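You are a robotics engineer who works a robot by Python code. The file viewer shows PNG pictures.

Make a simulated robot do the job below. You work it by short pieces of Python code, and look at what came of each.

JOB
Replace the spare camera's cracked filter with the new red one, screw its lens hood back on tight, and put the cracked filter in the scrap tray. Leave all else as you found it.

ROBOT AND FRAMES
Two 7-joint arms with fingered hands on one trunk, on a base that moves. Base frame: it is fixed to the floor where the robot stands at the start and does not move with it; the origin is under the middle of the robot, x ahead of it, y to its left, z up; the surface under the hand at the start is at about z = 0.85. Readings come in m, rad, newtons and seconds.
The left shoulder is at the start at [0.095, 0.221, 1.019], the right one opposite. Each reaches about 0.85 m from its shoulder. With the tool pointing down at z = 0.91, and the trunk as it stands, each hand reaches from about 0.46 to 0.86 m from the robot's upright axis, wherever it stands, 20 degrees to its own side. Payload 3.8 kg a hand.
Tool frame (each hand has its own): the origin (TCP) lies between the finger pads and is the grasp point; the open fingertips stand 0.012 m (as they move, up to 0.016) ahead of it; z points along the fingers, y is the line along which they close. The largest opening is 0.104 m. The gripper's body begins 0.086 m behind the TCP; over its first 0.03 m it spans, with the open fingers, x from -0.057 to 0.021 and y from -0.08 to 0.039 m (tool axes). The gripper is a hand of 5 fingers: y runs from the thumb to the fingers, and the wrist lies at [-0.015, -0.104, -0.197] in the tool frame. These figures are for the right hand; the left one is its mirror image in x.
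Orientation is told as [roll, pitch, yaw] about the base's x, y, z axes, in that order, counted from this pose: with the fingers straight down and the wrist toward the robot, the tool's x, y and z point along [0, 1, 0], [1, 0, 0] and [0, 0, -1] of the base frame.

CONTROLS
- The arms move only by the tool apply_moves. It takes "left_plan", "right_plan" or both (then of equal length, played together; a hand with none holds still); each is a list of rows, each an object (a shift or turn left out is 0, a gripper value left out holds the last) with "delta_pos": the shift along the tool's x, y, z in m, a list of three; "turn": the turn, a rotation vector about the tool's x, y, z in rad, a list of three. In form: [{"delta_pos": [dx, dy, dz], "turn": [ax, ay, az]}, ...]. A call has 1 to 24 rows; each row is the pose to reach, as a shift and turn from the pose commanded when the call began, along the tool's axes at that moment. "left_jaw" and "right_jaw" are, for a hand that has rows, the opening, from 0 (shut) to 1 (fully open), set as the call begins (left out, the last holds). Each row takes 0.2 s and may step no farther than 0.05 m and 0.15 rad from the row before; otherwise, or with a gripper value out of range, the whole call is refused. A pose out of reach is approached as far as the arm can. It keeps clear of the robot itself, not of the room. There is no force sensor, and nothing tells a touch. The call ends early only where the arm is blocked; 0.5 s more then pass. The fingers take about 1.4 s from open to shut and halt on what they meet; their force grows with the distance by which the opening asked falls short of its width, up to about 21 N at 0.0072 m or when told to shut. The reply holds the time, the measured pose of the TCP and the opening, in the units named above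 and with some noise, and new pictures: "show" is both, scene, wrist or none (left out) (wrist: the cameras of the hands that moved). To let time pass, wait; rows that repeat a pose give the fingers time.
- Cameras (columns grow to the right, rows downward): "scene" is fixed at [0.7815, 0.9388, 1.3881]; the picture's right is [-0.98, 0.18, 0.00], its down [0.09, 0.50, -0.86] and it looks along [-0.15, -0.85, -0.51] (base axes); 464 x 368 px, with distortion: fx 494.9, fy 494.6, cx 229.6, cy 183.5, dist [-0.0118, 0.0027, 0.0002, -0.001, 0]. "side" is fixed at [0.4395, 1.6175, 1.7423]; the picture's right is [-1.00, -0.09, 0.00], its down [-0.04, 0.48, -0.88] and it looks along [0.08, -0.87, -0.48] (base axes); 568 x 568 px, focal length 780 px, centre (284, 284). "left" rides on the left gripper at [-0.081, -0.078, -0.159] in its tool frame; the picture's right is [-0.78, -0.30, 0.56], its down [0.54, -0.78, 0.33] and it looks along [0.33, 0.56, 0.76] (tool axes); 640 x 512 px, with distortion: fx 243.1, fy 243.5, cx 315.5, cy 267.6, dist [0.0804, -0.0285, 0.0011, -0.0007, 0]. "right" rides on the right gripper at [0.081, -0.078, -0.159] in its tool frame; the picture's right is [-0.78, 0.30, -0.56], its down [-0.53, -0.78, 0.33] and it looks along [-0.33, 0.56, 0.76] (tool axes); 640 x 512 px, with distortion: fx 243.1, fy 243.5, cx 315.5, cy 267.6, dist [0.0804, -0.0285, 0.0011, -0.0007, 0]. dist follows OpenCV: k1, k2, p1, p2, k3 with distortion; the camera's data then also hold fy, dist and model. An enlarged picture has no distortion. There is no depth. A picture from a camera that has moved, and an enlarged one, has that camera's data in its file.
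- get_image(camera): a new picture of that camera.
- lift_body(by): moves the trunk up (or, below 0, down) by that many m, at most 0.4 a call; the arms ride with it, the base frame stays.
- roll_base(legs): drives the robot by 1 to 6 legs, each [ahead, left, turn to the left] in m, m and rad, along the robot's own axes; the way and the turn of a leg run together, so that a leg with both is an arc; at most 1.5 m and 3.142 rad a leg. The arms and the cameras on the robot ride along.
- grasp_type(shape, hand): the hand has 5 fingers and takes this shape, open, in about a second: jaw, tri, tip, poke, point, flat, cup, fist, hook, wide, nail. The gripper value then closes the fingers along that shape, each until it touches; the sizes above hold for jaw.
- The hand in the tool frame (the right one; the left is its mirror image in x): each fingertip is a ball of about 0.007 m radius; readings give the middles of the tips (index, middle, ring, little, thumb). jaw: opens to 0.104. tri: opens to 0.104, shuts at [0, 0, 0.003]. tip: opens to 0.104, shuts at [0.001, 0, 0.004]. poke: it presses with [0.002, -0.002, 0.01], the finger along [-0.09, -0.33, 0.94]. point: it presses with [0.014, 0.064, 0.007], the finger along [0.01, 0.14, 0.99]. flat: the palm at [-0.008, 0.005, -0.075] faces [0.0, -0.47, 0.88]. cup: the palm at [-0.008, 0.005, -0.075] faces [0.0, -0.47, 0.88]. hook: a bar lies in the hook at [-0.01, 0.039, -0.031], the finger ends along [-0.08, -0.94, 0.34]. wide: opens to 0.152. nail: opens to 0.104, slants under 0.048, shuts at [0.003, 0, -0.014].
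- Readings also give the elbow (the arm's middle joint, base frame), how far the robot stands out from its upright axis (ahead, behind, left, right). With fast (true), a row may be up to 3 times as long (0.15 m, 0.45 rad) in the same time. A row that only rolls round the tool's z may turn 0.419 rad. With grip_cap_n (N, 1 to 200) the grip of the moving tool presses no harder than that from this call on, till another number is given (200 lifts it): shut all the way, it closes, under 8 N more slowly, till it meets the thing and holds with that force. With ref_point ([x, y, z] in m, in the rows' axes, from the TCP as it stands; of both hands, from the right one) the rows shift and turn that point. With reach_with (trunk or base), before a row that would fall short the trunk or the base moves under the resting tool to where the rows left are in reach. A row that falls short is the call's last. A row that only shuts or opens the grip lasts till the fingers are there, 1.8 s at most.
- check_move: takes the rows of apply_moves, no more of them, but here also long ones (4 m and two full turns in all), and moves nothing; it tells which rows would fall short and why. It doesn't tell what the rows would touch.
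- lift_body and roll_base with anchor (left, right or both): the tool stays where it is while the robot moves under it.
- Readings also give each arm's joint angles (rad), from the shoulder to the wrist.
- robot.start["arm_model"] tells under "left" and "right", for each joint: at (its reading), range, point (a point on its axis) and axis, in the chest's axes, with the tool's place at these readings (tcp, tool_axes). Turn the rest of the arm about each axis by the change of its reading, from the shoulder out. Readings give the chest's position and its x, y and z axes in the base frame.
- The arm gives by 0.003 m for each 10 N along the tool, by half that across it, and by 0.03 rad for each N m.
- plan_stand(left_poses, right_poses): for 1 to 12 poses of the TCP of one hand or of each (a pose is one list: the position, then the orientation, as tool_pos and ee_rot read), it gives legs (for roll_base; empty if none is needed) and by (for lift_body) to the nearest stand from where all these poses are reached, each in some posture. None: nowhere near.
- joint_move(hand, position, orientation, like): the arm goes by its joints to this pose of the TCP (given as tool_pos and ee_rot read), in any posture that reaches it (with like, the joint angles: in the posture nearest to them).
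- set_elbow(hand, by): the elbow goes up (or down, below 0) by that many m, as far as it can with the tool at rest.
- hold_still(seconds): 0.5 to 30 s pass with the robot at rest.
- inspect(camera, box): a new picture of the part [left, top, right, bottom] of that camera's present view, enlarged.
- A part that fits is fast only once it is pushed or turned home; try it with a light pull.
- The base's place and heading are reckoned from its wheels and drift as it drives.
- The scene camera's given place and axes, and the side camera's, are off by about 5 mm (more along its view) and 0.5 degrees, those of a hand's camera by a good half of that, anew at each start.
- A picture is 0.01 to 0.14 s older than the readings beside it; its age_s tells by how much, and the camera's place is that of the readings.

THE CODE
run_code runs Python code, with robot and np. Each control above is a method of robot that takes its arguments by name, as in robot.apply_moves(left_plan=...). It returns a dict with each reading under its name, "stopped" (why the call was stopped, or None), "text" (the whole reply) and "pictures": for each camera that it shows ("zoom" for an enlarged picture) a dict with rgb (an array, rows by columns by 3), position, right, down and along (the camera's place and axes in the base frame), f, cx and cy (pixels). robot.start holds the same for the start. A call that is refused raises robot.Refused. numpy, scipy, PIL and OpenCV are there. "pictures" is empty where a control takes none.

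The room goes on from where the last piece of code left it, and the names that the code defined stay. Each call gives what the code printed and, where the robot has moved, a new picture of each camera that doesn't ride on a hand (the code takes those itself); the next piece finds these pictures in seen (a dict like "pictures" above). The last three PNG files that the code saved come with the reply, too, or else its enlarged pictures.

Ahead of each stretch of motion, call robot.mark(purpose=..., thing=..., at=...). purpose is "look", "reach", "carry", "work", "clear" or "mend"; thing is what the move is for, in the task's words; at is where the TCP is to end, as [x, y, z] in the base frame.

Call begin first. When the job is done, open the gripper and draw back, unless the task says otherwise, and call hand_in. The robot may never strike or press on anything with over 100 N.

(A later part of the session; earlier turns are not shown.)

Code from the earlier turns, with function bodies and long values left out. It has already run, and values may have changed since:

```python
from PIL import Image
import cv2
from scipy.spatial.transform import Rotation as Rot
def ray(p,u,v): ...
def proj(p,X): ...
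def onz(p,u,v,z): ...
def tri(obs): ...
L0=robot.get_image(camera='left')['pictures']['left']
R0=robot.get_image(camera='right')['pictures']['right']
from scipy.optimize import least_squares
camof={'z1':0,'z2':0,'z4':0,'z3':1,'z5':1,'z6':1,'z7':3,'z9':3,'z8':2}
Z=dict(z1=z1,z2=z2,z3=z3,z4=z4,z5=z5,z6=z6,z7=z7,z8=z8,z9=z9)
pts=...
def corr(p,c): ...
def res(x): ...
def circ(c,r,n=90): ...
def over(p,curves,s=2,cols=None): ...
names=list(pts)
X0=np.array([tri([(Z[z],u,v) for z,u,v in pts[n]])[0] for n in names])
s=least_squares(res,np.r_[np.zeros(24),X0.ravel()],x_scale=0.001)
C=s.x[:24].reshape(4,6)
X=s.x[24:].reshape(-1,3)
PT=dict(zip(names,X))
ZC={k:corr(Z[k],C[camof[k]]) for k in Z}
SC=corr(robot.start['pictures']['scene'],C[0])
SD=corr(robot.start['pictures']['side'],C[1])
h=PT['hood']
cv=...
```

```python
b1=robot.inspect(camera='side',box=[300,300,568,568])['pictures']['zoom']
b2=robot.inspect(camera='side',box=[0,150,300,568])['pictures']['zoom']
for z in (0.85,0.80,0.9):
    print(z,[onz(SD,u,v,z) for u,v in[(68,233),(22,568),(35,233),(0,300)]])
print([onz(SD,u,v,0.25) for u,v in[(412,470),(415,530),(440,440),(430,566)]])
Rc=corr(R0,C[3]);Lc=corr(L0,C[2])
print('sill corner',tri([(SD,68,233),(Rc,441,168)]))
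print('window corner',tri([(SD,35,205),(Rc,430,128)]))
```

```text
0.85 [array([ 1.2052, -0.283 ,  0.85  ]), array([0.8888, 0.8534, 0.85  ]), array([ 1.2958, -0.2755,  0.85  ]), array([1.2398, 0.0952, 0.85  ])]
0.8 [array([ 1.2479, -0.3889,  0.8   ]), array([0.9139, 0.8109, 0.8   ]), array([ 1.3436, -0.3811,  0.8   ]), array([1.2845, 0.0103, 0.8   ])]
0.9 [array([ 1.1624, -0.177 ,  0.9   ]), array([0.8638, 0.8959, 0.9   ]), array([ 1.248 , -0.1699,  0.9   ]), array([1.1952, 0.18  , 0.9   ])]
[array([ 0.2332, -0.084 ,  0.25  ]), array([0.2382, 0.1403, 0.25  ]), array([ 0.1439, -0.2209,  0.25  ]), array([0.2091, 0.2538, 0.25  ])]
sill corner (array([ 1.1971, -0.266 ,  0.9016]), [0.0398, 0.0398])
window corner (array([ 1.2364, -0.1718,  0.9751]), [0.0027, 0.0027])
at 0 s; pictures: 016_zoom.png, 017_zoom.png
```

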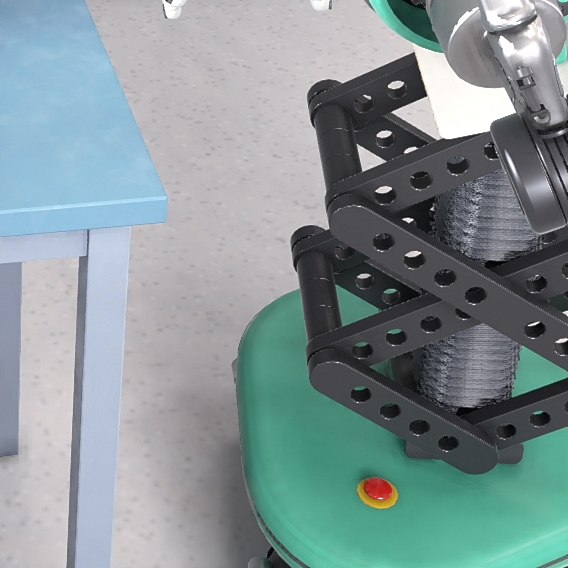

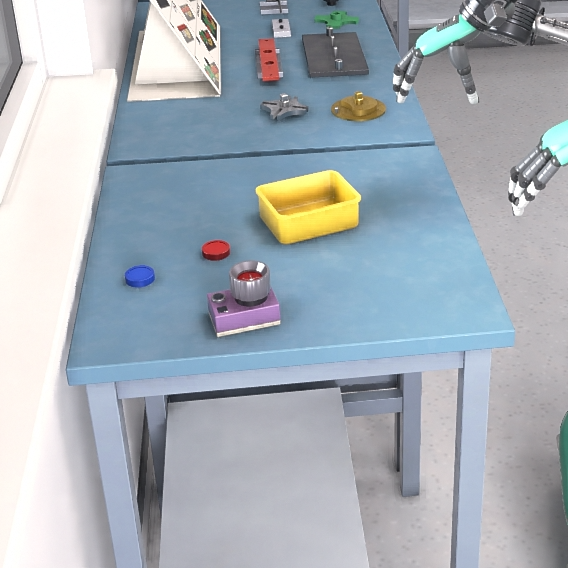

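```python
s1=robot.inspect(camera='left',box=[60,0,420,330])['pictures']['zoom']
s2=robot.inspect(camera='right',box=[140,0,480,230])['pictures']['zoom']
s3=robot.inspect(camera='side',box=[0,170,200,568])['pictures']['zoom']
```

```text
at 0 s; pictures: 018_zoom.png, 019_zoom.png, 020_zoom.png
```

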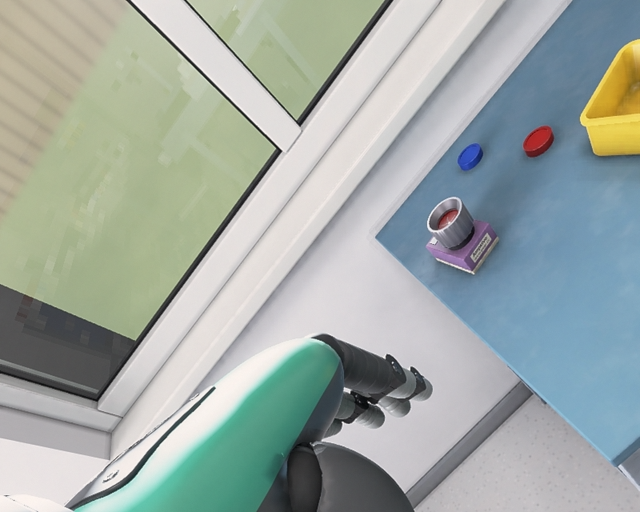

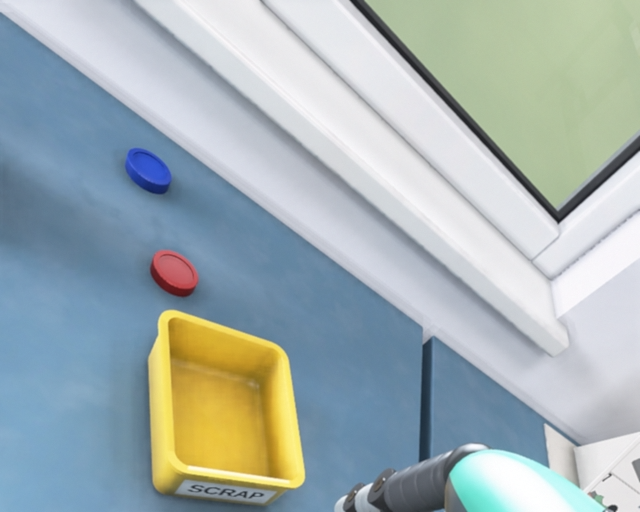

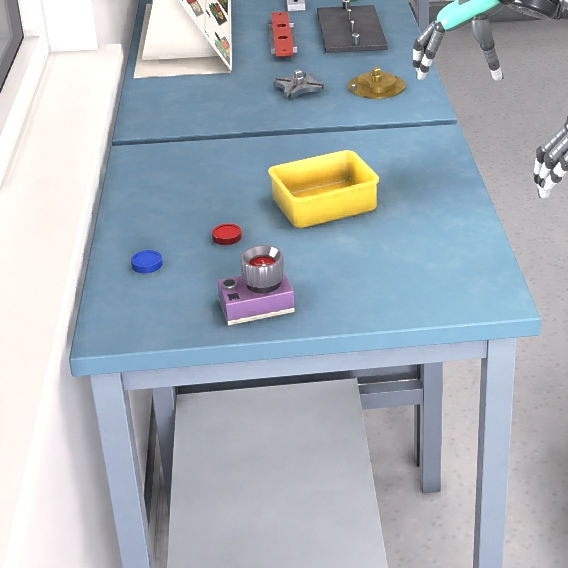

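```python
S1,S2,S3=corr(s1,C[2]),corr(s2,C[3]),corr(s3,C[1])
LENS=np.array([0.7433,0.3833,0.0])
th=np.radians(13.3);ea=np.array([np.cos(th),np.sin(th),0]);eb=np.array([-np.sin(th),np.cos(th),0]);ez=np.array([0,0,1.])
tf=lambda X:np.array([(X-LENS)@ea,(X-LENS)@eb,X[2]])
for nm,o in dict(silltop=[(S2,568,345),(S3,121,45)],wallcorner=[(S2,557,318),(S3,96,50)],tablefar=[(S1,376,237),(S3,71,360)]).items():
    X,e=tri(o);print(nm,X,e,tf(X))
for u,v in[(50,421),(379,391),(320,254),(80,268)]:print('table',tf(onz(SD,u,v,0.848)))
print('red',tf(PT['red']),'blue',tf(PT['blue']),'tray',tf(np.array([0.703,0.106,0.9])))
AM=robot.start['arm_model']
def fk(side,q):
    m=AM[side];R=np.eye(3);t=np.zeros(3);P=[];Ax=[]
    for i in range(7):
        p=np.array(m['point'][i]);a=np.array(m['axis'][i]);a=a/np.linalg.norm(a)
        P.append(R@p+t);Ax.append(R@a)
        Ri=Rot.from_rotvec(a*(q[i]-m['at'][i])).as_matrix()
        t=R@(p-Ri@p)+t;R=R@Ri
    return R@np.array(m['tcp'])+t,R@np.array(m['tool_axes']).T,np.array(P),np.array(Ax)
R00=np.array([[0,1,0],[1,0,0],[0,0,-1.]]).T
def rpy2R(r):return Rot.from_euler('xyz',r).as_matrix()@R00
def R2rpy(R):return Rot.from_matrix(R@R00.T).as_euler('xyz')
def Rz(a):return Rot.from_rotvec([0,0,a]).as_matrix()
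yawc=np.radians(24.4);es=np.array([np.cos(yawc),np.sin(yawc),0]);et=np.array([-np.sin(yawc),np.cos(yawc),0])
def holder(phi,s=0.036,z=0.876):
    zt=-es*np.cos(phi)-ez*np.sin(phi);yt=-et;xt=np.cross(yt,zt)
    return LENS+es*s+ez*z,np.stack([xt,yt,zt],1)
pH,RH=holder(np.radians(48))
print(pH,R2rpy(RH))
pose=lambda p,R:[float(v) for v in list(p)+list(R2rpy(R))]
for psis in([-20,40,100],[0,60,120]):
    r=robot.plan_stand(left_poses=[pose(pH,RH)],right_poses=[pose(LENS+ez*0.912,Rz(np.radians(a))@R00) for a in psis])
    print(r['text'])
r=robot.plan_stand(left_poses=[pose(pH,RH)],right_poses=[pose(LENS+ez*0.912,Rz(np.radians(a))@R00) for a in [-20,100]]+[pose(PT['red'],Rz(-0.5)@R00)])
print(r['text'])
```

```text
silltop [ 1.129  -0.2377  0.9666] [0.0023, 0.0023] [ 0.2325 -0.6931  0.9666]
wallcorner [ 1.1663 -0.2088  0.9672] [0.0021, 0.0021] [ 0.2754 -0.6735  0.9672]
tablefar [0.9677 0.5211 0.8465] [0.0001, 0.0001] [0.2501 0.0825 0.8465]
table [0.2497 0.0806 0.848 ]
table [-0.3679  0.0797  0.848 ]
table [-0.3659 -0.5265  0.848 ]
table [ 0.2465 -0.5379  0.848 ]
red [ 0.0505 -0.1829  0.8588] blue [ 0.1657 -0.1238  0.8583] tray [-0.103  -0.2606  0.9   ]
[0.7761 0.3982 0.876 ] [-0.733   0.     -1.1449]
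legs: [[0.375, 0.75, 0.0], [0.0, 0.0, -0.524]]
by: 0.0
legs: [[0.525, 0.825, 0.0], [0.0, 0.0, -0.262]]
by: 0.0
legs: [[0.375, 0.75, 0.0], [0.0, 0.0, -0.524]]
by: 0.0
at 0 s; pictures: scene, side
```

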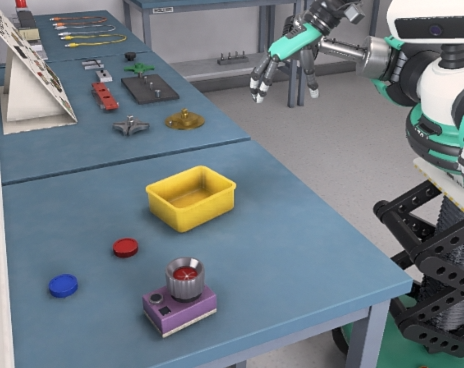

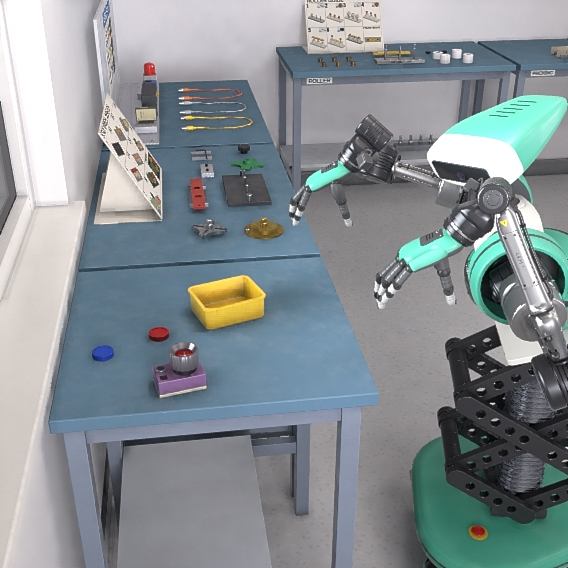

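```python
def handcaps(side,w,others_open=True):
    m=1 if side=='right' else -1
    yt=w/2+0.007; yp=0.060-(0.052-w/2)*0.4
    c=[]
    for i,(x,zt) in enumerate([(0.006,0.003),(-0.011,0.004),(-0.028,0.0),(-0.043,-0.018)]):
        y1,y2=(yt,yp) if (i<2 or not others_open) else (0.06,0.062)
        xm=[0.012,-0.009,-0.028,-0.047][i]
        c+=[((x,y1,zt),((x+xm)/2,y2,zt-0.04),0.009),(((x+xm)/2,y2,zt-0.04),(xm,0.028,-0.075+0.3*zt),0.011)]
    c+=[((0,-yt,0.002),(0,-0.025-yt*0.3,-0.05),0.010),((0,-0.025-yt*0.3,-0.05),(0,-0.033,-0.095),0.018)]
    c+=[((0.008,0.022,-0.083),(0.0,-0.045,-0.125),0.017),((-0.015,0.022,-0.086),(-0.015,-0.045,-0.125),0.017),((-0.042,0.018,-0.085),(-0.03,-0.045,-0.125),0.017)]
    c+=[((-0.015,-0.072,-0.154),(-0.015,-0.104,-0.197),0.044),((0.086,-0.086,-0.171),(0.086,-0.086,-0.171),0.026),((0.086,-0.086,-0.171),(0.02,-0.075,-0.16),0.012)]
    return [(np.array(a)*[m,1,1],np.array(b)*[m,1,1],r) for a,b,r in c]
def spheres(caps,n=5):
    S=[]
    for a,b,r in caps:
        for t in np.linspace(0,1,n):S.append(np.r_[a+(b-a)*t,r])
    return np.array(S)
def place(S,p,R):return np.c_[S[:,:3]@R.T+p,S[:,3]]
def clear(A,B):
    d=np.linalg.norm(A[:,None,:3]-B[None,:,:3],axis=2)-A[:,None,3]-B[None,:,3];i=np.unravel_index(d.argmin(),d.shape);return d.min(),i
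SH=spheres(handcaps('left',0.062,False));ST=spheres(handcaps('right',0.072))
for phi,s_,z_ in[(40,0.036,0.876),(45,0.036,0.876),(45,0.042,0.874),(50,0.04,0.874),(55,0.04,0.872)]:
    p,R=holder(np.radians(phi),s_,z_);H=place(SH,p,R)
    print(phi,s_,z_,'low',round((H[:,2]-H[:,3]).min()-0.848,4),'a max',round(((H[:,:3]-LENS)@ea+H[:,3]).max(),3))
    print('  ',[(a,int(1000*clear(place(ST,LENS+ez*0.914,Rz(np.radians(a))@R00),H)[0])) for a in range(-60,211,15)])
```

```text
40 0.036 0.876 low -0.0024 a max 0.217
   [(-60, -3), (-45, 12), (-30, 8), (-15, 8), (0, -2), (15, -6), (30, -5), (45, -3), (60, 0), (75, -9), (90, -1), (105, 9), (120, 23), (135, 15), (150, 9), (165, 9), (180, 14), (195, 22), (210, 6)]
45 0.036 0.876 low -0.0008 a max 0.206
   [(-60, -17), (-45, 6), (-30, 7), (-15, 7), (0, -6), (15, -8), (30, -9), (45, -8), (60, -2), (75, -12), (90, -7), (105, 5), (120, 21), (135, 14), (150, 8), (165, 8), (180, 14), (195, 16), (210, 0)]
45 0.042 0.874 low -0.0028 a max 0.212
   [(-60, -12), (-45, 12), (-30, 12), (-15, 12), (0, 0), (15, -4), (30, -4), (45, -2), (60, 0), (75, -7), (90, -1), (105, 10), (120, 26), (135, 20), (150, 13), (165, 12), (180, 16), (195, 18), (210, 1)]
50 0.04 0.874 low -0.001 a max 0.199
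   [(-60, -25), (-45, -3), (-30, 9), (-15, 9), (0, -4), (15, -8), (30, -10), (45, -10), (60, -4), (75, -12), (90, -7), (105, 5), (120, 21), (135, 17), (150, 11), (165, 10), (180, 15), (195, 13), (210, -4)]
55 0.04 0.872 low -0.0011 a max 0.186
   [(-60, -25), (-45, -13), (-30, 9), (-15, 5), (0, -7), (15, -11), (30, -14), (45, -16), (60, -11), (75, -15), (90, -12), (105, 2), (120, 19), (135, 17), (150, 11), (165, 10), (180, 12), (195, 13), (210, -5)]
at 0 s; pictures: none, as the robot has not moved
```

```python
robot.mark(purpose='reach',thing='lens hood',at=[0.743,0.383,0.914])
r=robot.grasp_type(shape='tri',hand='right')
print(r['text'])
h1=robot.inspect(camera='side',box=[275,130,385,240])['pictures']['zoom']
h3=robot.inspect(camera='scene',box=[235,0,365,110])['pictures']['zoom']
```

```text
t: 0.9
left_tool_pos: [0.3195, 0.4389, 1.0931]
left_ee_rot: [0.0, 0.0, 0.001]
left_grip_width: 0.1037
left_shape: jaw
left_fingertips: [[-0.0059, 0.0581, 0.0039], [0.011, 0.059, 0.0043], [0.0271, 0.0608, -0.001], [0.0432, 0.0576, -0.019], [0.0002, -0.058, 0.0023]]
left_joint angles: [-0.405, 1.368, 1.831, 2.035, 1.754, -2.011, 0.297]
left_elbow: [0.0694, 0.5133, 1.0014]
right_tool_pos: [0.4966, 0.0363, 1.0527]
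right_ee_rot: [0.001, -0.001, 0.001]
right_grip_width: 0.102
right_shape: tri
right_fingertips: [[0.0077, 0.0586, 0.0034], [-0.009, 0.0593, 0.0044], [-0.0253, -0.0086, -0.05], [-0.036, -0.0093, -0.0543], [-0.0001, -0.0588, 0.0021]]
right_joint angles: [2.073, 0.246, -1.082, 1.733, -1.974, 1.976, -1.845]
right_elbow: [0.3737, -0.2687, 1.089]
trunk travel left (down, up): [-0.115, 0.342]
robot x, y, heading: [0.0008, -0.0025, -0.004]
stands out: [0.573, 0.316, 0.573, 0.334]
chest position: [0.0566, -0.0001, 1.0313]
chest axes: [[0.9541, 0.0, -0.2996], [0.0, 1.0, -0.0001], [0.2996, 0.0001, 0.9541]]
at 1 s; pictures: scene, side, 026_zoom.png, 027_zoom.png
```

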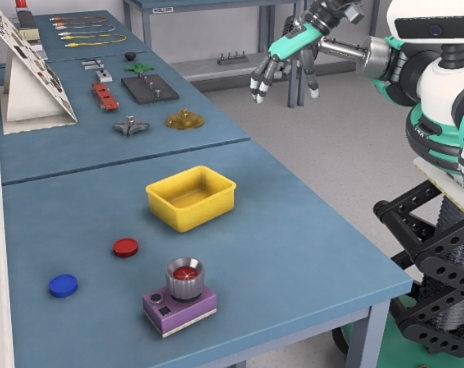

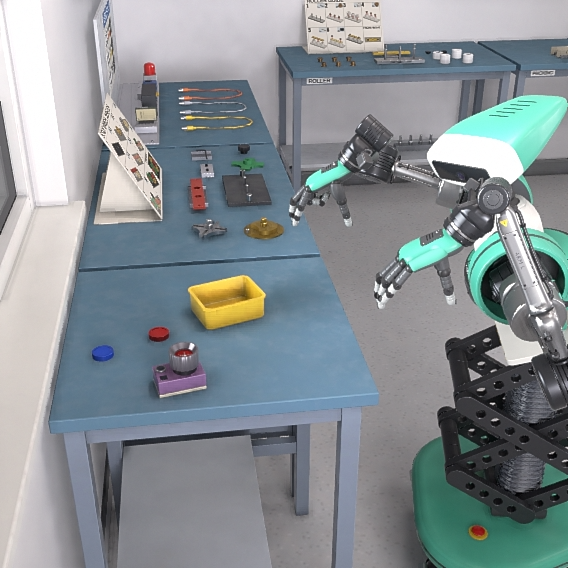

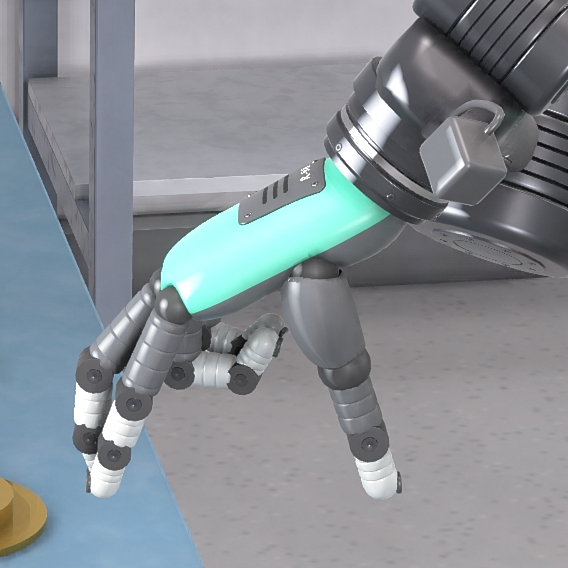

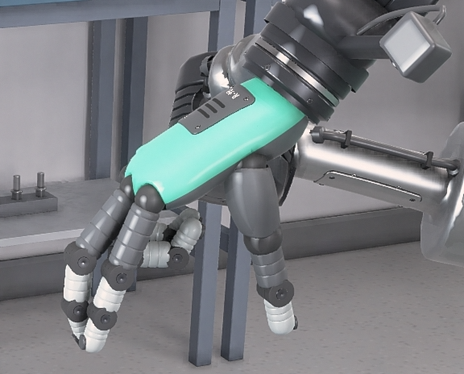

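```python
def handcaps(side,w):
    m=1 if side=='right' else -1
    yt=w/2+0.007; yp=0.060-(0.052-w/2)*0.4
    c=[]
    for x,xm in[(0.0077,0.012),(-0.009,-0.009)]:
        c+=[((x,yt,0.003),((x+xm)/2,yp,-0.037),0.009),(((x+xm)/2,yp,-0.037),(xm,0.03,-0.075),0.011)]
    for x,xm,dz in[(-0.026,-0.028,0),(-0.038,-0.047,-0.008)]:
        x2=(x+xm)/2
        c+=[((xm,0.024,-0.075+dz),(x2,0.03,-0.037+dz),0.010),((x2,0.03,-0.037+dz),(x2,0.003,-0.034+dz),0.009),((x2,0.003,-0.034+dz),(x,-0.009,-0.05+dz/2),0.008)]
    c+=[((0,-yt,0.002),(0,-0.025-yt*0.3,-0.05),0.010),((0,-0.025-yt*0.3,-0.05),(0,-0.033,-0.095),0.018)]
    c+=[((0.008,0.022,-0.083),(0.0,-0.045,-0.125),0.017),((-0.015,0.022,-0.086),(-0.015,-0.045,-0.125),0.017),((-0.042,0.018,-0.085),(-0.03,-0.045,-0.125),0.017)]
    c+=[((-0.015,-0.072,-0.154),(-0.015,-0.104,-0.197),0.044),((0.086,-0.086,-0.171),(0.086,-0.086,-0.171),0.026),((0.086,-0.086,-0.171),(0.02,-0.075,-0.16),0.012)]
    return [(np.array(a)*[m,1,1],np.array(b)*[m,1,1],r) for a,b,r in c]
SH=spheres(handcaps('left',0.062));ST=spheres(handcaps('right',0.072))
for phi,s_,z_ in[(35,0.042,0.873),(40,0.042,0.872),(45,0.042,0.871),(50,0.042,0.87)]:
    p,R=holder(np.radians(phi),s_,z_);H=place(SH,p,R)
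    print(phi,s_,z_,'low',round((H[:,2]-H[:,3]).min()-0.848,4),'a max',round(((H[:,:3]-LENS)@ea+H[:,3]).max(),3))
    print('  ',[(a,int(1000*clear(place(ST,LENS+ez*0.914,Rz(np.radians(a))@R00),H)[0])) for a in range(-75,226,15)])
CHP=np.array([0.0566,0,1.0313]);CHR=np.array(robot.start['chest axes']).T
RNG={s:np.array(AM[s]['range']) for s in AM}
def chest(st,lift=0):
    return np.array([st[0],st[1],lift])+Rz(st[2])@CHP,Rz(st[2])@CHR
def ik(side,p,R,ch,q0,it=80,center=0.05):
    pc=ch[1].T@(p-ch[0]);Rc_=ch[1].T@R;q=np.array(q0,float);lo,hi=RNG[side].T
    for k in range(it):
        t,Rt,P,A=fk(side,q)
        e=np.r_[pc-t,0.3*Rot.from_matrix(Rc_@Rt.T).as_rotvec()]
        if np.linalg.norm(e)<2e-4 and k>6:break
        J=np.r_[np.cross(A,t-P).T,0.3*A.T]
        u=(q-(lo+hi)/2)/((hi-lo)/2);g=-center*u**7*3
        W=np.ones(7)
        for _ in range(3):
            Jw=J*W;Ji=Jw.T@np.linalg.inv(Jw@Jw.T+1e-4*np.eye(6))
            dq=W*(Ji@e+(np.eye(7)-Ji@Jw)@(g*W))
            bad=((q<=lo)&(dq<0))|((q>=hi)&(dq>0))
            if not bad.any():break
            W[bad]=0
        dq*=min(1,0.3/np.abs(dq).max());q=np.clip(q+dq,lo,hi)
    return q,np.linalg.norm(e),P@ch[1].T+ch[0]
def stand(a,b,deg):
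    X=LENS+a*ea+b*eb;return (X[0],X[1],th+np.radians(deg))
pH,RH=holder(np.radians(42),0.042,0.872)
qL0=np.array(AM['left']['at']);qR0=np.array(AM['right']['at'])
for a,b,d in[(-0.27,0.44,-43.3),(-0.27,0.42,-60),(-0.3,0.40,-75),(-0.25,0.42,-75),(-0.2,0.43,-60),(-0.3,0.39,-90),(-0.2,0.42,-75)]:
  for lift in(0,0.12):
    st=stand(a,b,d);ch=chest(st,lift)
    q,e,P=ik('left',pH,RH,ch,[0.3,0.5,0,1.5,0,-0.5,0])
    out=f'{a,b,d,lift} holder e={e:.3f} q={np.round(q,1)} elbow={tf(P[3])}'
    q=qR0;ok=[]
    for ps in range(-45,200,15):
        q,e,P=ik('right',LENS+ez*0.914,Rz(np.radians(ps))@R00,ch,q)
        if e<1e-3:ok.append(ps)
    okr=[ps for ps in range(-90,60,30) if ik('right',PT['red'],Rz(np.radians(ps))@R00,ch,qR0)[1]<1e-3]
    okl=[ps for ps in range(-150,60,30) if ik('left',PT['red'],Rz(np.radians(ps))@R00,ch,qL0)[1]<1e-3]
    print(out,'\n    turn',ok,'red R',okr,'red L',okl)
```

```text
35 0.042 0.873 low 0.0053 a max 0.232
   [(-75, 5), (-60, 18), (-45, 16), (-30, 13), (-15, 14), (0, 14), (15, 19), (30, 21), (45, 18), (60, 18), (75, 18), (90, 21), (105, 27), (120, 27), (135, 20), (150, 15), (165, 14), (180, 17), (195, 25), (210, 21), (225, 14)]
40 0.042 0.872 low 0.0062 a max 0.223
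   [(-75, -7), (-60, 3), (-45, 16), (-30, 13), (-15, 14), (0, 13), (15, 18), (30, 18), (45, 17), (60, 17), (75, 17), (90, 21), (105, 28), (120, 28), (135, 20), (150, 15), (165, 13), (180, 17), (195, 25), (210, 10), (225, 1)]
45 0.042 0.871 low 0.0055 a max 0.212
   [(-75, -16), (-60, -10), (-45, 13), (-30, 12), (-15, 13), (0, 13), (15, 18), (30, 16), (45, 15), (60, 14), (75, 16), (90, 21), (105, 27), (120, 28), (135, 20), (150, 14), (165, 13), (180, 17), (195, 19), (210, 2), (225, -9)]
50 0.042 0.87 low 0.0049 a max 0.201
   [(-75, -17), (-60, -20), (-45, 0), (-30, 12), (-15, 12), (0, 11), (15, 11), (30, 12), (45, 11), (60, 11), (75, 13), (90, 19), (105, 26), (120, 28), (135, 20), (150, 14), (165, 12), (180, 16), (195, 14), (210, -2), (225, -18)]
(-0.27, 0.44, -43.3, 0) holder e=0.000 q=[ 1.   0.  -0.4  1.7  1.  -1.5  0.5] elbow=[0.0939 0.3981 0.804 ] 
    turn [-45, -30, -15, 0, 15] red R [-90, -60, -30] red L []
(-0.27, 0.44, -43.3, 0.12) holder e=0.000 q=[ 0.8  0.1 -0.4  1.6  1.  -1.3  0.2] elbow=[0.0667 0.4343 0.8901] 
    turn [-45, -30, -15, 0, 15] red R [-90, -60, -30] red L []
(-0.27, 0.42, -60, 0) holder e=0.000 q=[ 0.7  0.4 -0.1  2.1  1.2 -1.5  0.6] elbow=[0.135  0.3925 0.7844] 
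    turn [-45, -30, -15, 0, 15] red R [-90, -60, -30] red L []
(-0.27, 0.42, -60, 0.12) holder e=0.000 q=[ 0.5  0.4 -0.2  1.9  1.2 -1.2  0.3] elbow=[0.1016 0.4405 0.8781] 
    turn [-45, -30, -15, 0, 15] red R [-90, -60, -30] red L []
(-0.3, 0.4, -75, 0) holder e=0.000 q=[ 0.2  0.7  0.4  2.2  1.5 -1.3  0.6] elbow=[0.1372 0.4112 0.8089] 
    turn [-45, -30, -15, 0, 75] red R [-60, -30] red L [-150, -120, -90, -60, -30]
(-0.3, 0.4, -75, 0.12) holder e=0.000 q=[-0.   0.7  0.3  2.1  1.4 -1.1  0.3] elbow=[0.1097 0.4549 0.9189] 
    turn [-45, -30, -15, 0, 15, 60, 75] red R [-60, -30] red L [-120, -90, -60, -30]
(-0.25, 0.42, -75, 0) holder e=0.000 q=[ 0.3  0.6  0.3  2.3  1.3 -1.4  0.7] elbow=[0.167  0.3979 0.7873] 
    turn [-45, -30, -15, 0, 90] red R [-90, -60, -30] red L [-120, -90, -60]
(-0.25, 0.42, -75, 0.12) holder e=0.000 q=[ 0.1  0.6  0.2  2.2  1.2 -1.1  0.4] elbow=[0.1352 0.4525 0.8946] 
    turn [-45, -30, -15, 0, 60, 75] red R [-60, -30] red L [-120, -90, -60]
(-0.2, 0.43, -60, 0) holder e=0.000 q=[ 0.7  0.3 -0.2  2.2  1.  -1.5  0.7] elbow=[0.1638 0.3794 0.7663] 
    turn [-45, -30, -15, 0, 15] red R [-90, -60, -30] red L []
(-0.2, 0.43, -60, 0.12) holder e=0.000 q=[ 0.4  0.3 -0.3  2.   0.9 -1.3  0.4] elbow=[0.13   0.4393 0.8614] 
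    turn [-45, -30, -15, 0, 15] red R [-90, -60, -30] red L []
(-0.3, 0.39, -90, 0) holder e=0.000 q=[-0.3  0.6  1.   2.3  1.7 -1.3  0.5] elbow=[0.1042 0.414  0.8233] 
    turn [-45, -30, -15, 0] red R [] red L [-150, -120, -90, -60, -30, 0, 30]
(-0.3, 0.39, -90, 0.12) holder e=0.000 q=[-0.5  0.5  0.8  2.2  1.7 -1.   0.1] elbow=[0.0885 0.4568 0.9606] 
    turn [-45, -30, -15, 0] red R [] red L [-150, -120, -90, -60, -30, 0, 30]
(-0.2, 0.42, -75, 0) holder e=0.000 q=[ 0.4  0.5  0.1  2.4  1.1 -1.4  0.8] elbow=[0.1911 0.3819 0.7693] 
    turn [-45, -30, -15, 0] red R [-90, -60, -30] red L [-120, -90, -60]
(-0.2, 0.42, -75, 0.12) holder e=0.000 q=[ 0.1  0.4  0.1  2.3  1.1 -1.2  0.5] elbow=[0.1539 0.4483 0.8773] 
    turn [-45, -30, -15, 0, 45, 60, 75] red R [-90, -60, -30] red L [-120, -90]
at 1 s; pictures: none, as the robot has not moved
```

```python
qRn=np.array([0.8,0.6,-0.3,1.3,-1.0,-1.5,0.0])
def sweep(side,ch,p,psis,q0):
    q=q0;out=[]
    for ps in psis:
        q,e,P=ik(side,p,Rz(np.radians(ps))@R00,ch,q);out.append((ps,e,q,P))
    return out
for a,b,d in[(-0.27,0.44,-43.3),(-0.27,0.42,-60),(-0.3,0.40,-75),(-0.25,0.42,-75),(-0.2,0.43,-60),(-0.22,0.43,-50)]:
  for lift in(0,0.12,0.22):
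    st=stand(a,b,d);ch=chest(st,lift)
    o=sweep('right',ch,LENS+ez*0.914,range(-45,200,15),qRn)
    okr=[ps for ps in range(-90,60,30) if ik('right',PT['red'],Rz(np.radians(ps))@R00,ch,qRn)[1]<1e-3]
    print(a,b,d,lift,[x[0] for x in o if x[1]<1e-3],'red',okr)
st=stand(-0.25,0.42,-62);ch=chest(st,0.0);print(st)
for x in sweep('right',ch,LENS+ez*0.914,range(-45,200,15),qRn):print(x[0],round(x[1],4),np.round(x[2],2),tf(x[3][3]))
```

```text
-0.27 0.44 -43.3 0 [15, 30, 45, 60, 75, 90, 105, 120, 135, 150, 165, 180] red [-90, -60, -30, 0, 30]
-0.27 0.44 -43.3 0.12 [-45, -30, -15, 0, 15, 30, 45, 60, 75, 90, 105, 120, 135, 150, 165, 180, 195] red [-90, -60, -30, 0, 30]
-0.27 0.44 -43.3 0.22 [-45, -30, -15, 0, 15, 30, 45, 60, 75, 90, 105, 120, 135, 150, 165, 180, 195] red [-90, -60, -30, 0, 30]
-0.27 0.42 -60 0 [0, 15, 30, 45, 60, 75, 90, 105, 120, 135, 150, 165] red [-90, -60, -30, 0, 30]
-0.27 0.42 -60 0.12 [-45, -30, -15, 0, 15, 30, 45, 60, 75, 90, 105, 120, 135, 150, 165, 180] red [-90, -60, -30, 0, 30]
-0.27 0.42 -60 0.22 [-45, -30, -15, 0, 15, 30, 45, 60, 75, 90, 105, 120, 135, 150, 165, 180] red [-90, -60, -30, 0, 30]
-0.3 0.4 -75 0 [-45, -30, -15, 0, 15, 30, 45, 60, 75, 90] red [-60, -30, 0]
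-0.3 0.4 -75 0.12 [-45, -30, -15, 0, 15, 30, 45, 60, 75, 90] red [-60, -30, 0]
-0.3 0.4 -75 0.22 [-45, -30, -15, 0, 15, 30, 45, 60, 75, 90] red [-30]
-0.25 0.42 -75 0 [-30, -15, 0, 15, 30, 45, 60, 75, 90, 105, 120] red [-90, -60, -30, 0]
-0.25 0.42 -75 0.12 [-45, -30, -15, 0, 15, 30, 45, 60, 75, 90, 105, 120] red [-60, -30, 0]
-0.25 0.42 -75 0.22 [-45, -30, -15, 0, 15, 30, 45, 60, 75, 90, 105] red [-60, -30, 0]
-0.2 0.43 -60 0 [0, 15, 30, 45, 60, 75, 90, 105, 120, 135, 150, 165, 180] red [-90, -60, -30, 0, 30]
-0.2 0.43 -60 0.12 [-45, -30, -15, 0, 15, 30, 45, 60, 75, 90, 105, 120, 135, 150, 165, 180, 195] red [-90, -60, -30, 0, 30]
-0.2 0.43 -60 0.22 [-45, -30, -15, 0, 15, 30, 45, 60, 75, 90, 105, 120, 135, 150, 165, 180, 195] red [-90, -60, -30, 0, 30]
-0.22 0.43 -50 0 [15, 30, 45, 60, 75, 90, 105, 120, 135, 150, 165, 180, 195] red [-90, -60, -30, 0, 30]
-0.22 0.43 -50 0.12 [-45, -30, -15, 0, 15, 30, 45, 60, 75, 90, 105, 120, 135, 150, 165, 180, 195] red [-90, -60, -30, 0, 30]
-0.22 0.43 -50 0.22 [-45, -30, -15, 0, 15, 30, 45, 60, 75, 90, 105, 120, 135, 150, 165, 180, 195] red [-90, -60, -30, 0, 30]
(np.float64(0.40338439218672406), np.float64(0.7345226922693509), np.float64(-0.8499753457212385))
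-45 0.0322 [ 0.8  -0.4  -0.54  2.07 -0.44 -2.01  0.23] [-0.2189  0.1631  0.8001]
-30 0.0264 [ 0.82 -0.4  -0.46  2.09 -0.26 -2.01  0.04] [-0.2181  0.1577  0.8027]
-15 0.0271 [ 0.83 -0.4  -0.38  2.07 -0.07 -2.01 -0.15] [-0.2173  0.1521  0.8053]
0 0.0002 [ 1.16  0.1  -0.55  2.02  0.74 -1.93  0.19] [-0.3025  0.0163  0.8475]
15 0.0001 [ 1.26  0.24 -0.61  1.94  1.04 -1.78  0.04] [-0.3307 -0.0113  0.8724]
30 0.0001 [ 1.34  0.31 -0.68  1.85  1.29 -1.69 -0.18] [-0.3443 -0.0273  0.8958]
45 0.0 [ 1.43  0.34 -0.75  1.73  1.49 -1.66 -0.44] [-0.346  -0.0372  0.9181]
60 0.0 [ 1.52  0.34 -0.85  1.6   1.67 -1.68 -0.7 ] [-0.3393 -0.0433  0.9409]
75 0.0 [ 1.62  0.31 -0.95  1.46  1.83 -1.74 -0.96] [-0.3268 -0.0461  0.9654]
90 0.0001 [ 1.73  0.26 -1.08  1.33  1.97 -1.81 -1.23] [-0.3104 -0.0451  0.9919]
105 0.0001 [ 1.84  0.2  -1.23  1.2   2.09 -1.89 -1.5 ] [-0.2916 -0.0397  1.0195]
120 0.0001 [ 1.96  0.13 -1.41  1.09  2.21 -1.97 -1.78] [-0.2721 -0.0294  1.0489]
135 0.0001 [ 2.12  0.05 -1.67  1.01  2.36 -2.   -2.11] [-0.2534 -0.0121  1.0865]
150 0.0002 [ 2.29 -0.06 -1.97  0.97  2.53 -2.01 -2.47] [-0.2339  0.0155  1.1248]
165 0.0004 [ 2.4  -0.16 -2.15  0.98  2.58 -2.01 -2.79] [-0.2194  0.0407  1.1474]
180 0.0024 [ 2.43 -0.17 -2.12  1.05  2.46 -2.01 -3.  ] [-0.2186  0.0468  1.1549]
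195 0.0267 [ 2.35 -0.05 -1.9   1.28  2.18 -2.01 -3.  ] [-0.2411  0.021   1.1452]
at 1 s; pictures: none, as the robot has not moved
```

```python
robot.mark(purpose='reach',thing='spare camera',at=[0.78,0.40,0.875])
r=robot.lift_body(by=0.14)
print(r['text'])
```

```text
t: 3.3
left_tool_pos: [0.3191, 0.4402, 1.2316]
left_ee_rot: [-0.001, 0.005, 0.0]
left_grip_width: 0.1037
left_shape: jaw
left_fingertips: [[-0.0059, 0.0581, 0.0039], [0.011, 0.059, 0.0043], [0.0271, 0.0608, -0.001], [0.0432, 0.0576, -0.019], [0.0002, -0.058, 0.0023]]
left_joint angles: [0.082, 1.386, 1.058, 2.0, 1.595, -1.976, 0.291]
left_elbow: [0.0527, 0.5112, 1.1486]
right_tool_pos: [0.4967, 0.0359, 1.1917]
right_ee_rot: [0.003, -0.001, 0.003]
right_grip_width: 0.102
right_shape: tri
right_fingertips: [[0.0077, 0.0586, 0.0034], [-0.009, 0.0593, 0.0044], [-0.0249, -0.0074, -0.0552], [-0.0364, -0.0087, -0.0609], [0.0001, -0.0605, 0.002]]
right_joint angles: [2.03, 0.302, -1.349, 1.599, -1.85, 1.702, -1.895]
right_elbow: [0.3084, -0.2797, 1.2839]
trunk travel left (down, up): [-0.255, 0.202]
robot x, y, heading: [0.0009, -0.0025, -0.004]
stands out: [0.574, 0.316, 0.575, 0.347]
chest position: [0.0017, 0.0003, 1.1815]
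chest axes: [[0.9939, -0.0001, -0.11], [0.0, 1.0, -0.0002], [0.11, 0.0002, 0.9939]]
at 3 s; pictures: scene, side
```

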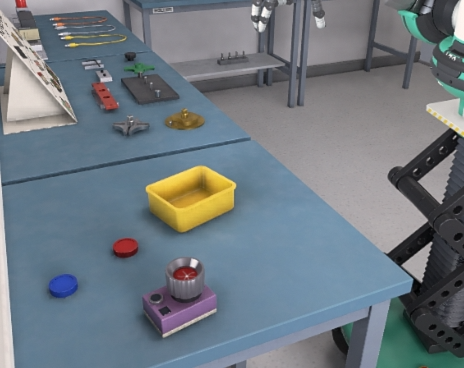

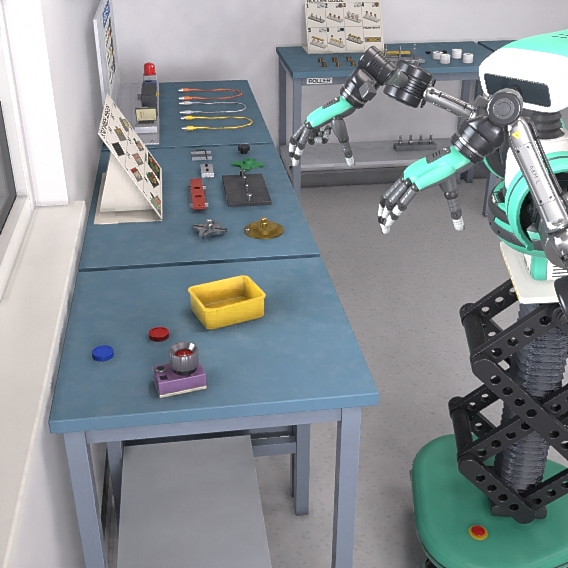

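```python
cur=r
CHP=np.array(r['chest position']);CHP[1]=0;CHR=np.array(r['chest axes']).T
TRAY=np.array([0.703,0.106,0.875])
for a,b,d in[(-0.27,0.44,-43.3),(-0.25,0.44,-50),(-0.22,0.44,-50),(-0.22,0.43,-55),(-0.22,0.42,-62),(-0.18,0.44,-55),(-0.18,0.42,-65)]:
    st=stand(a,b,d);ch=chest(st)
    o=sweep('right',ch,LENS+ez*0.914,range(-45,200,15),qRn)
    okr=[ps for ps in range(-90,60,15) if ik('right',PT['red'],Rz(np.radians(ps))@R00,ch,qRn)[1]<1e-3]
    okt=[ps for ps in range(-120,60,15) if ik('right',TRAY,Rz(np.radians(ps))@R00,ch,qRn)[1]<1e-3]
    q,e,P=ik('left',pH,RH,ch,[0.3,0.5,0,1.5,0,-0.5,0])
    print((a,b,d),np.round(st,3),'turn',[x[0] for x in o if x[1]<1e-3],'\n   red',okr,'tray',okt,'\n   hold',round(e,4),np.round(q,2),tf(P[3]),'Lshoulder',tf(P[1]))
```

```text
(-0.27, 0.44, -43.3) [ 0.379  0.749 -0.524] turn [-45, -30, -15, 0, 15, 30, 45, 60, 75, 90, 105, 120, 135, 150, 165, 180] 
   red [-90, -75, -60, -45, -30, -15, 0, 15, 30] tray [-120, -105, -90, -75, -60, -45, -30, -15, 0, 15, 30] 
   hold 0.0 [ 0.7   0.01 -0.43  1.25  1.1  -1.22  0.03] [0.0402 0.4383 0.9504] Lshoulder [-0.0885  0.5727  1.1773]
(-0.25, 0.44, -50) [ 0.399  0.754 -0.641] turn [-45, -30, -15, 0, 15, 30, 45, 60, 75, 90, 105, 120, 135, 150, 165, 180] 
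   red [-90, -75, -60, -45, -30, -15, 0, 15, 30] tray [-120, -105, -90, -75, -60, -45, -30, -15, 0, 15, 30] 
   hold 0.0 [ 0.58  0.11 -0.37  1.45  1.06 -1.21  0.12] [0.0625 0.4438 0.9301] Lshoulder [-0.0543  0.5506  1.1773]
(-0.22, 0.44, -50) [ 0.428  0.761 -0.641] turn [-45, -30, -15, 0, 15, 30, 45, 60, 75, 90, 105, 120, 135, 150, 165, 180] 
   red [-90, -75, -60, -45, -30, -15, 0, 15, 30] tray [-120, -105, -90, -75, -60, -45, -30, -15, 0, 15, 30] 
   hold 0.0 [ 0.53  0.07 -0.39  1.52  1.   -1.21  0.17] [0.0763 0.4468 0.9219] Lshoulder [-0.0243  0.5506  1.1773]
(-0.22, 0.43, -55) [ 0.43   0.751 -0.728] turn [-45, -30, -15, 0, 15, 30, 45, 60, 75, 90, 105, 120, 135, 150, 165, 180] 
   red [-90, -75, -60, -45, -30, -15, 0, 15, 30] tray [-120, -105, -90, -75, -60, -45, -30, -15, 0, 15, 30] 
   hold 0.0 [ 0.44  0.17 -0.32  1.65  1.01 -1.21  0.22] [0.0855 0.4473 0.9123] Lshoulder [-0.0154  0.5231  1.1773]
(-0.22, 0.42, -62) [ 0.433  0.741 -0.85 ] turn [-45, -30, -15, 0, 15, 30, 45, 60, 75, 90, 105, 120, 135, 150, 165, 180] 
   red [-90, -75, -60, -45, -30, -15, 0, 15] tray [-120, -105, -90, -75, -60, -45, -30, -15, 0, 15] 
   hold 0.0 [ 0.3   0.28 -0.21  1.8   1.04 -1.19  0.27] [0.0986 0.449  0.9056] Lshoulder [-0.0056  0.4875  1.1773]
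(-0.18, 0.44, -55) [ 0.467  0.77  -0.728] turn [-45, -30, -15, 0, 15, 30, 45, 60, 75, 90, 105, 120, 135, 150, 165, 180] 
   red [-90, -75, -60, -45, -30, -15, 0, 15, 30] tray [-120, -105, -90, -75, -60, -45, -30, -15, 0, 15, 30] 
   hold 0.0 [ 0.41  0.09 -0.37  1.68  0.91 -1.19  0.27] [0.1022 0.4501 0.9067] Lshoulder [0.0246 0.5331 1.1773]
(-0.18, 0.42, -65) [ 0.472  0.751 -0.902] turn [-45, -30, -15, 0, 15, 30, 45, 60, 75, 90, 105, 120, 135, 150, 165, 180] 
   red [-90, -75, -60, -45, -30, -15, 0, 15, 30] tray [-120, -105, -90, -75, -60, -45, -30, -15, 0, 15] 
   hold 0.0 [ 0.21  0.24 -0.2   1.91  0.93 -1.18  0.34] [0.1197 0.4508 0.8966] Lshoulder [0.0377 0.4762 1.1773]
at 3 s; pictures: none, as the robot has not moved
```

```python
def chest_now(r):return np.array(r['chest position']),np.array(r['chest axes']).T
def arm_now(r,side):
    t,R,P,A=fk(side,r[side+'_joint angles']);c,Rc_=chest_now(r)
    return Rc_@t+c,Rc_@R,P@Rc_.T+c,A@Rc_.T
for side,box in(('right',[280,25,470,185]),('left',[370,75,568,270])):
    t,R,P,A=arm_now(cur,side);print(t,cur[side+'_tool_pos'],P[5],A[5])
    z=corr(robot.inspect(camera='side',box=box)['pictures']['zoom'],C[1])
    def ring(c,a,r):
        u=np.cross(a,[0.3,0.5,0.8]);u/=np.linalg.norm(u);v=np.cross(a,u);tt=np.linspace(0,2*np.pi,40)[:,None];return c+r*(u*np.cos(tt)+v*np.sin(tt))
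    cv=[np.array([P[5]-A[5]*0.05,P[5]+A[5]*0.05]),ring(P[5]+A[5]*0.045,A[5],0.033),ring(P[5]-A[5]*0.045,A[5],0.033),P[[3,4,5,6]],ring(P[6],A[6],0.04)]
    Image.fromarray(over(z,cv,2,[(255,0,0),(0,255,0),(0,0,255),(255,255,0),(255,0,255)])).save(f'w_{side}.png')
```

```text
[0.4962 0.0355 1.1916] [0.4967, 0.0359, 1.1917] [0.392  0.0198 1.3889] [-0.7584  0.3185 -0.5686]
[0.3187 0.44   1.2326] [0.3191, 0.4402, 1.2316] [0.2152 0.4551 1.4303] [-0.2301 -0.958  -0.1711]
at 3 s; pictures: w_right.png, w_left.png
```

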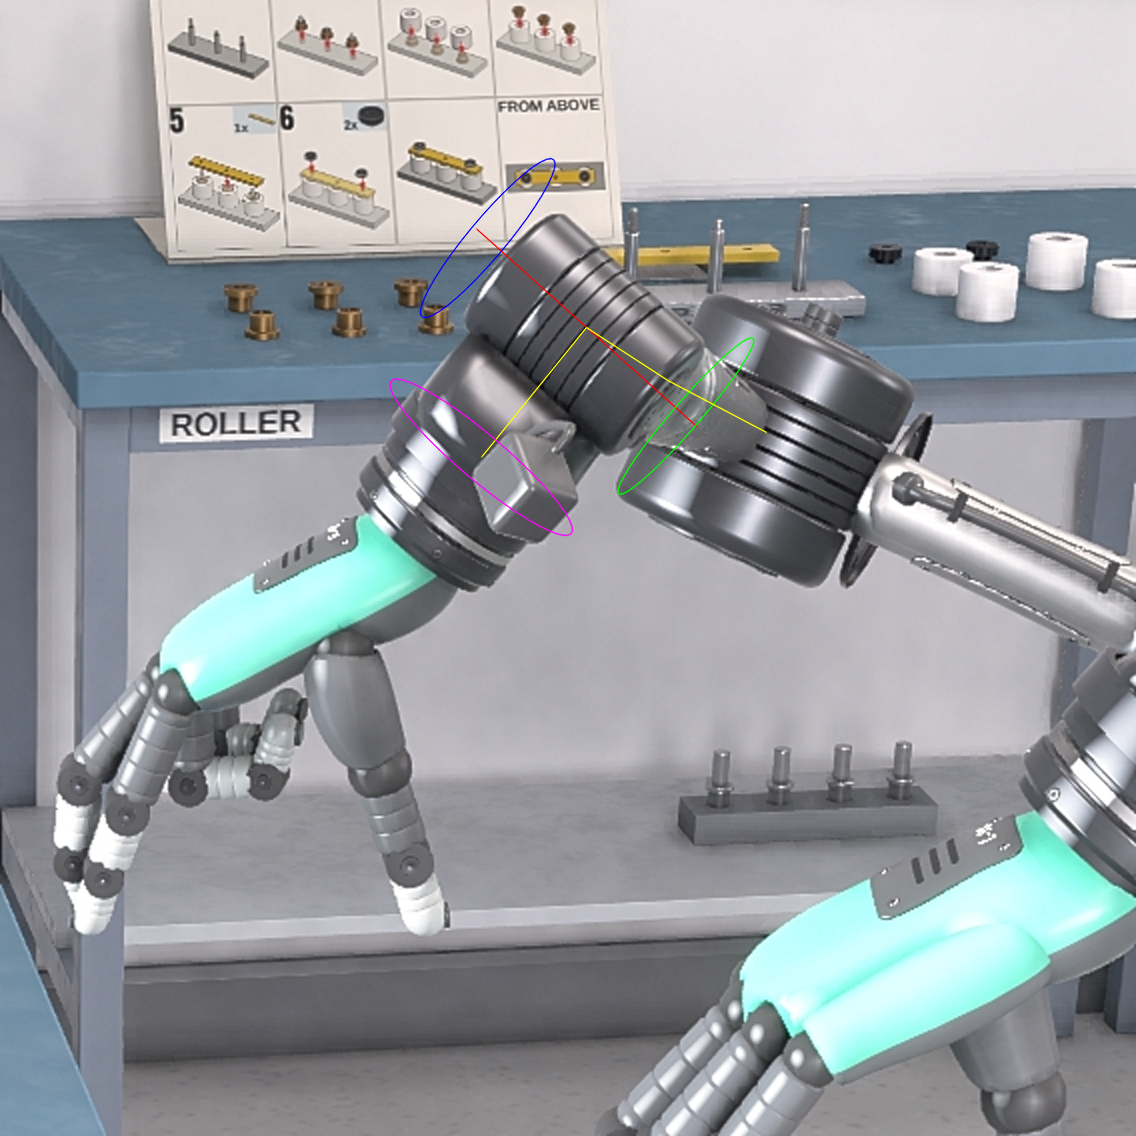

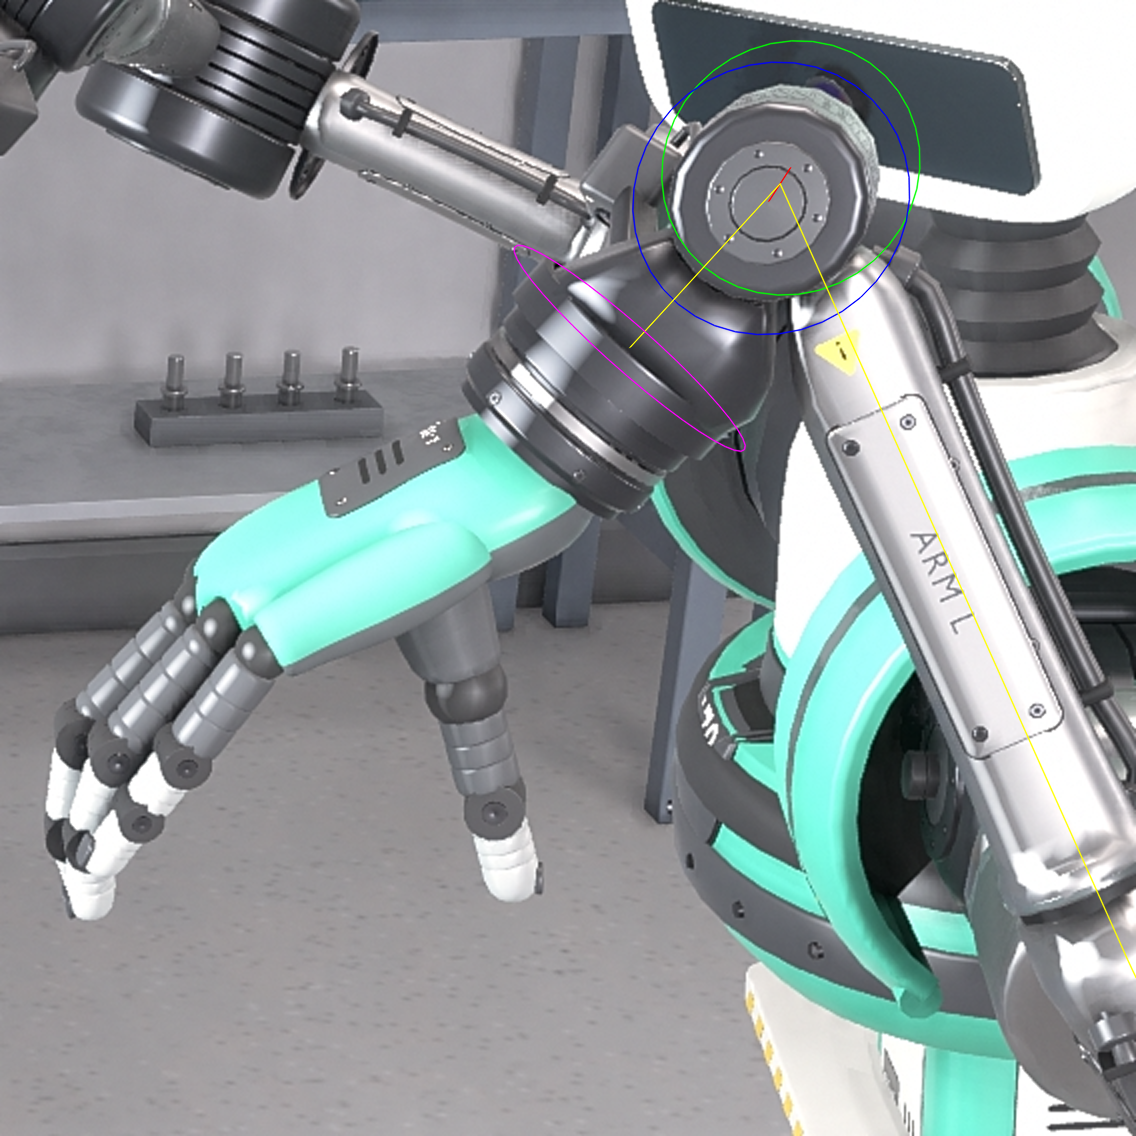

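```python
print('wheel',onz(Lc,549,395,0.06),onz(Lc,572,375,0.22),onz(Lc,600,450,0.22),onz(Lc,640,335,0.22))
STF=stand(-0.25,0.45,-50);print(STF)
st0=cur['robot x, y, heading']
def to_now(p,R,stf=STF,st=None):
    st=st0 if st is None else st
    Q=Rz(st[2]-stf[2]);return Q@(p-np.array([stf[0],stf[1],0]))+np.array([st[0],st[1],0]),Q@R
pLpre=pH+0.06*et+0.13*ez;pRpre=LENS-0.08*es+1.04*ez;RRpre=Rz(np.radians(-25))@R00
ch=chest(STF)
qL,e,P=ik('left',pLpre,RH,ch,[0.58,0.3,-0.37,1.45,1.06,-1.21,0.12]);print(e,qL,tf(P[3]))
for q0 in(qRn,[0.8,0.5,-0.3,1.6,0.8,-1.7,0.5],[0.8,0.2,0,1.6,0.0,-1.7,0.0]):
    qR,e,P=ik('right',pRpre,RRpre,ch,q0);print(e,qR,tf(P[3]))
for x in sweep('right',ch,LENS+ez*0.914,range(-30,200,30),[0.8,0.5,-0.3,1.6,0.8,-1.7,0.5]):print(x[0],round(x[1],4),np.round(x[2],2),tf(x[3][3]))
print(to_now(pLpre,RH)[0],to_now(pRpre,RRpre)[0])
print(clear(place(spheres(handcaps('left',0.104)),pLpre,RH),place(spheres(handcaps('right',0.104)),pRpre,RRpre)))
```

```text
wheel [0.1555 0.2692 0.06  ] [0.1925 0.2042 0.22  ] [0.0311 0.2641 0.22  ] [0.2236 0.0209 0.22  ]
(np.float64(0.3964829000710809), np.float64(0.7637180584526635), np.float64(-0.640535835481919))
6.059224183283201e-06 [ 0.6495  0.2602 -0.3766  1.8346  1.1361 -1.3925  0.4899] [0.1045 0.4717 0.947 ]
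0.017243057521166005 [ 0.6157 -0.4014  0.0835  2.2222 -0.2985 -2.0071 -0.4423] [-0.2068  0.2283  0.9557]
9.309901077268316e-05 [ 0.8355  0.7061 -0.414   2.2126  0.8153 -1.8043  0.5917] [-0.4201  0.0279  1.0233]
0.0001437128224930467 [ 0.7259  0.4347 -0.2432  2.2127  0.5853 -1.9722  0.383 ] [-0.3677  0.0649  0.9753]
-30 0.0 [ 0.68  0.49 -0.65  2.02  0.39 -1.6   0.67] [-0.3818  0.0727  0.9662]
0 0.0 [ 0.72  0.61 -0.62  1.95  0.81 -1.37  0.15] [-0.4071  0.053   0.9873]
30 0.0 [ 0.83  0.63 -0.65  1.76  1.23 -1.36 -0.45] [-0.3976  0.0368  1.0077]
60 0.0 [ 0.99  0.55 -0.75  1.49  1.5  -1.55 -1.01] [-0.36    0.0246  1.0301]
90 0.0 [ 1.19  0.44 -0.93  1.2   1.66 -1.77 -1.52] [-0.3112  0.0181  1.0642]
120 0.0001 [ 1.39  0.31 -1.21  0.96  1.76 -1.95 -2.02] [-0.2625  0.0236  1.1048]
150 0.0001 [ 1.61  0.19 -1.68  0.85  1.95 -1.98 -2.55] [-0.2254  0.0364  1.1547]
180 0.0001 [ 1.72  0.13 -1.88  0.96  1.88 -1.98 -2.98] [-0.2126  0.0448  1.1794]
[ 0.474  -0.0364  1.002 ] [ 0.467  -0.1721  1.04  ]
(np.float64(0.06914971139087421), (np.int64(0), np.int64(0)))
at 3 s; pictures: none, as the robot has not moved
```

```python
fl=lambda v:[float(x) for x in v]
def brief(r,sides=('left','right')):
    print('t',r['t'],'stopped',r['stopped'],'base',r['robot x, y, heading'],'trunk',r['trunk travel left (down, up)'])
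    for s in sides:print(s,r[s+'_tool_pos'],r[s+'_ee_rot'],'w',r[s+'_grip_width'],'q',r[s+'_joint angles'],'elbow',r[s+'_elbow'])
robot.mark(purpose='reach',thing='lens hood',at=fl(to_now(pRpre,RRpre)[0]))
p,R=to_now(pRpre,RRpre)
cur=robot.joint_move(hand='right',position=fl(p),orientation=fl(R2rpy(R)),like=[0.8355,0.7061,-0.414,2.2126,0.8153,-1.8043,0.5917])
brief(cur)
```

```text
t 7.7 stopped None base [0.0008, -0.0025, -0.004] trunk [-0.255, 0.202]
left [0.3189, 0.4389, 1.2337] [-0.001, 0.003, 0.0] w 0.1037 q [0.152, 1.375, 0.997, 2.004, 1.583, -1.99, 0.291] elbow [0.0576, 0.5128, 1.1481]
right [0.4668, -0.1727, 1.0397] [0.003, -0.002, 0.202] w 0.102 q [1.1, 1.007, -0.749, 2.215, 1.035, -1.546, 0.77] elbow [0.1986, -0.4573, 1.1012]
at 8 s; pictures: scene, side
```

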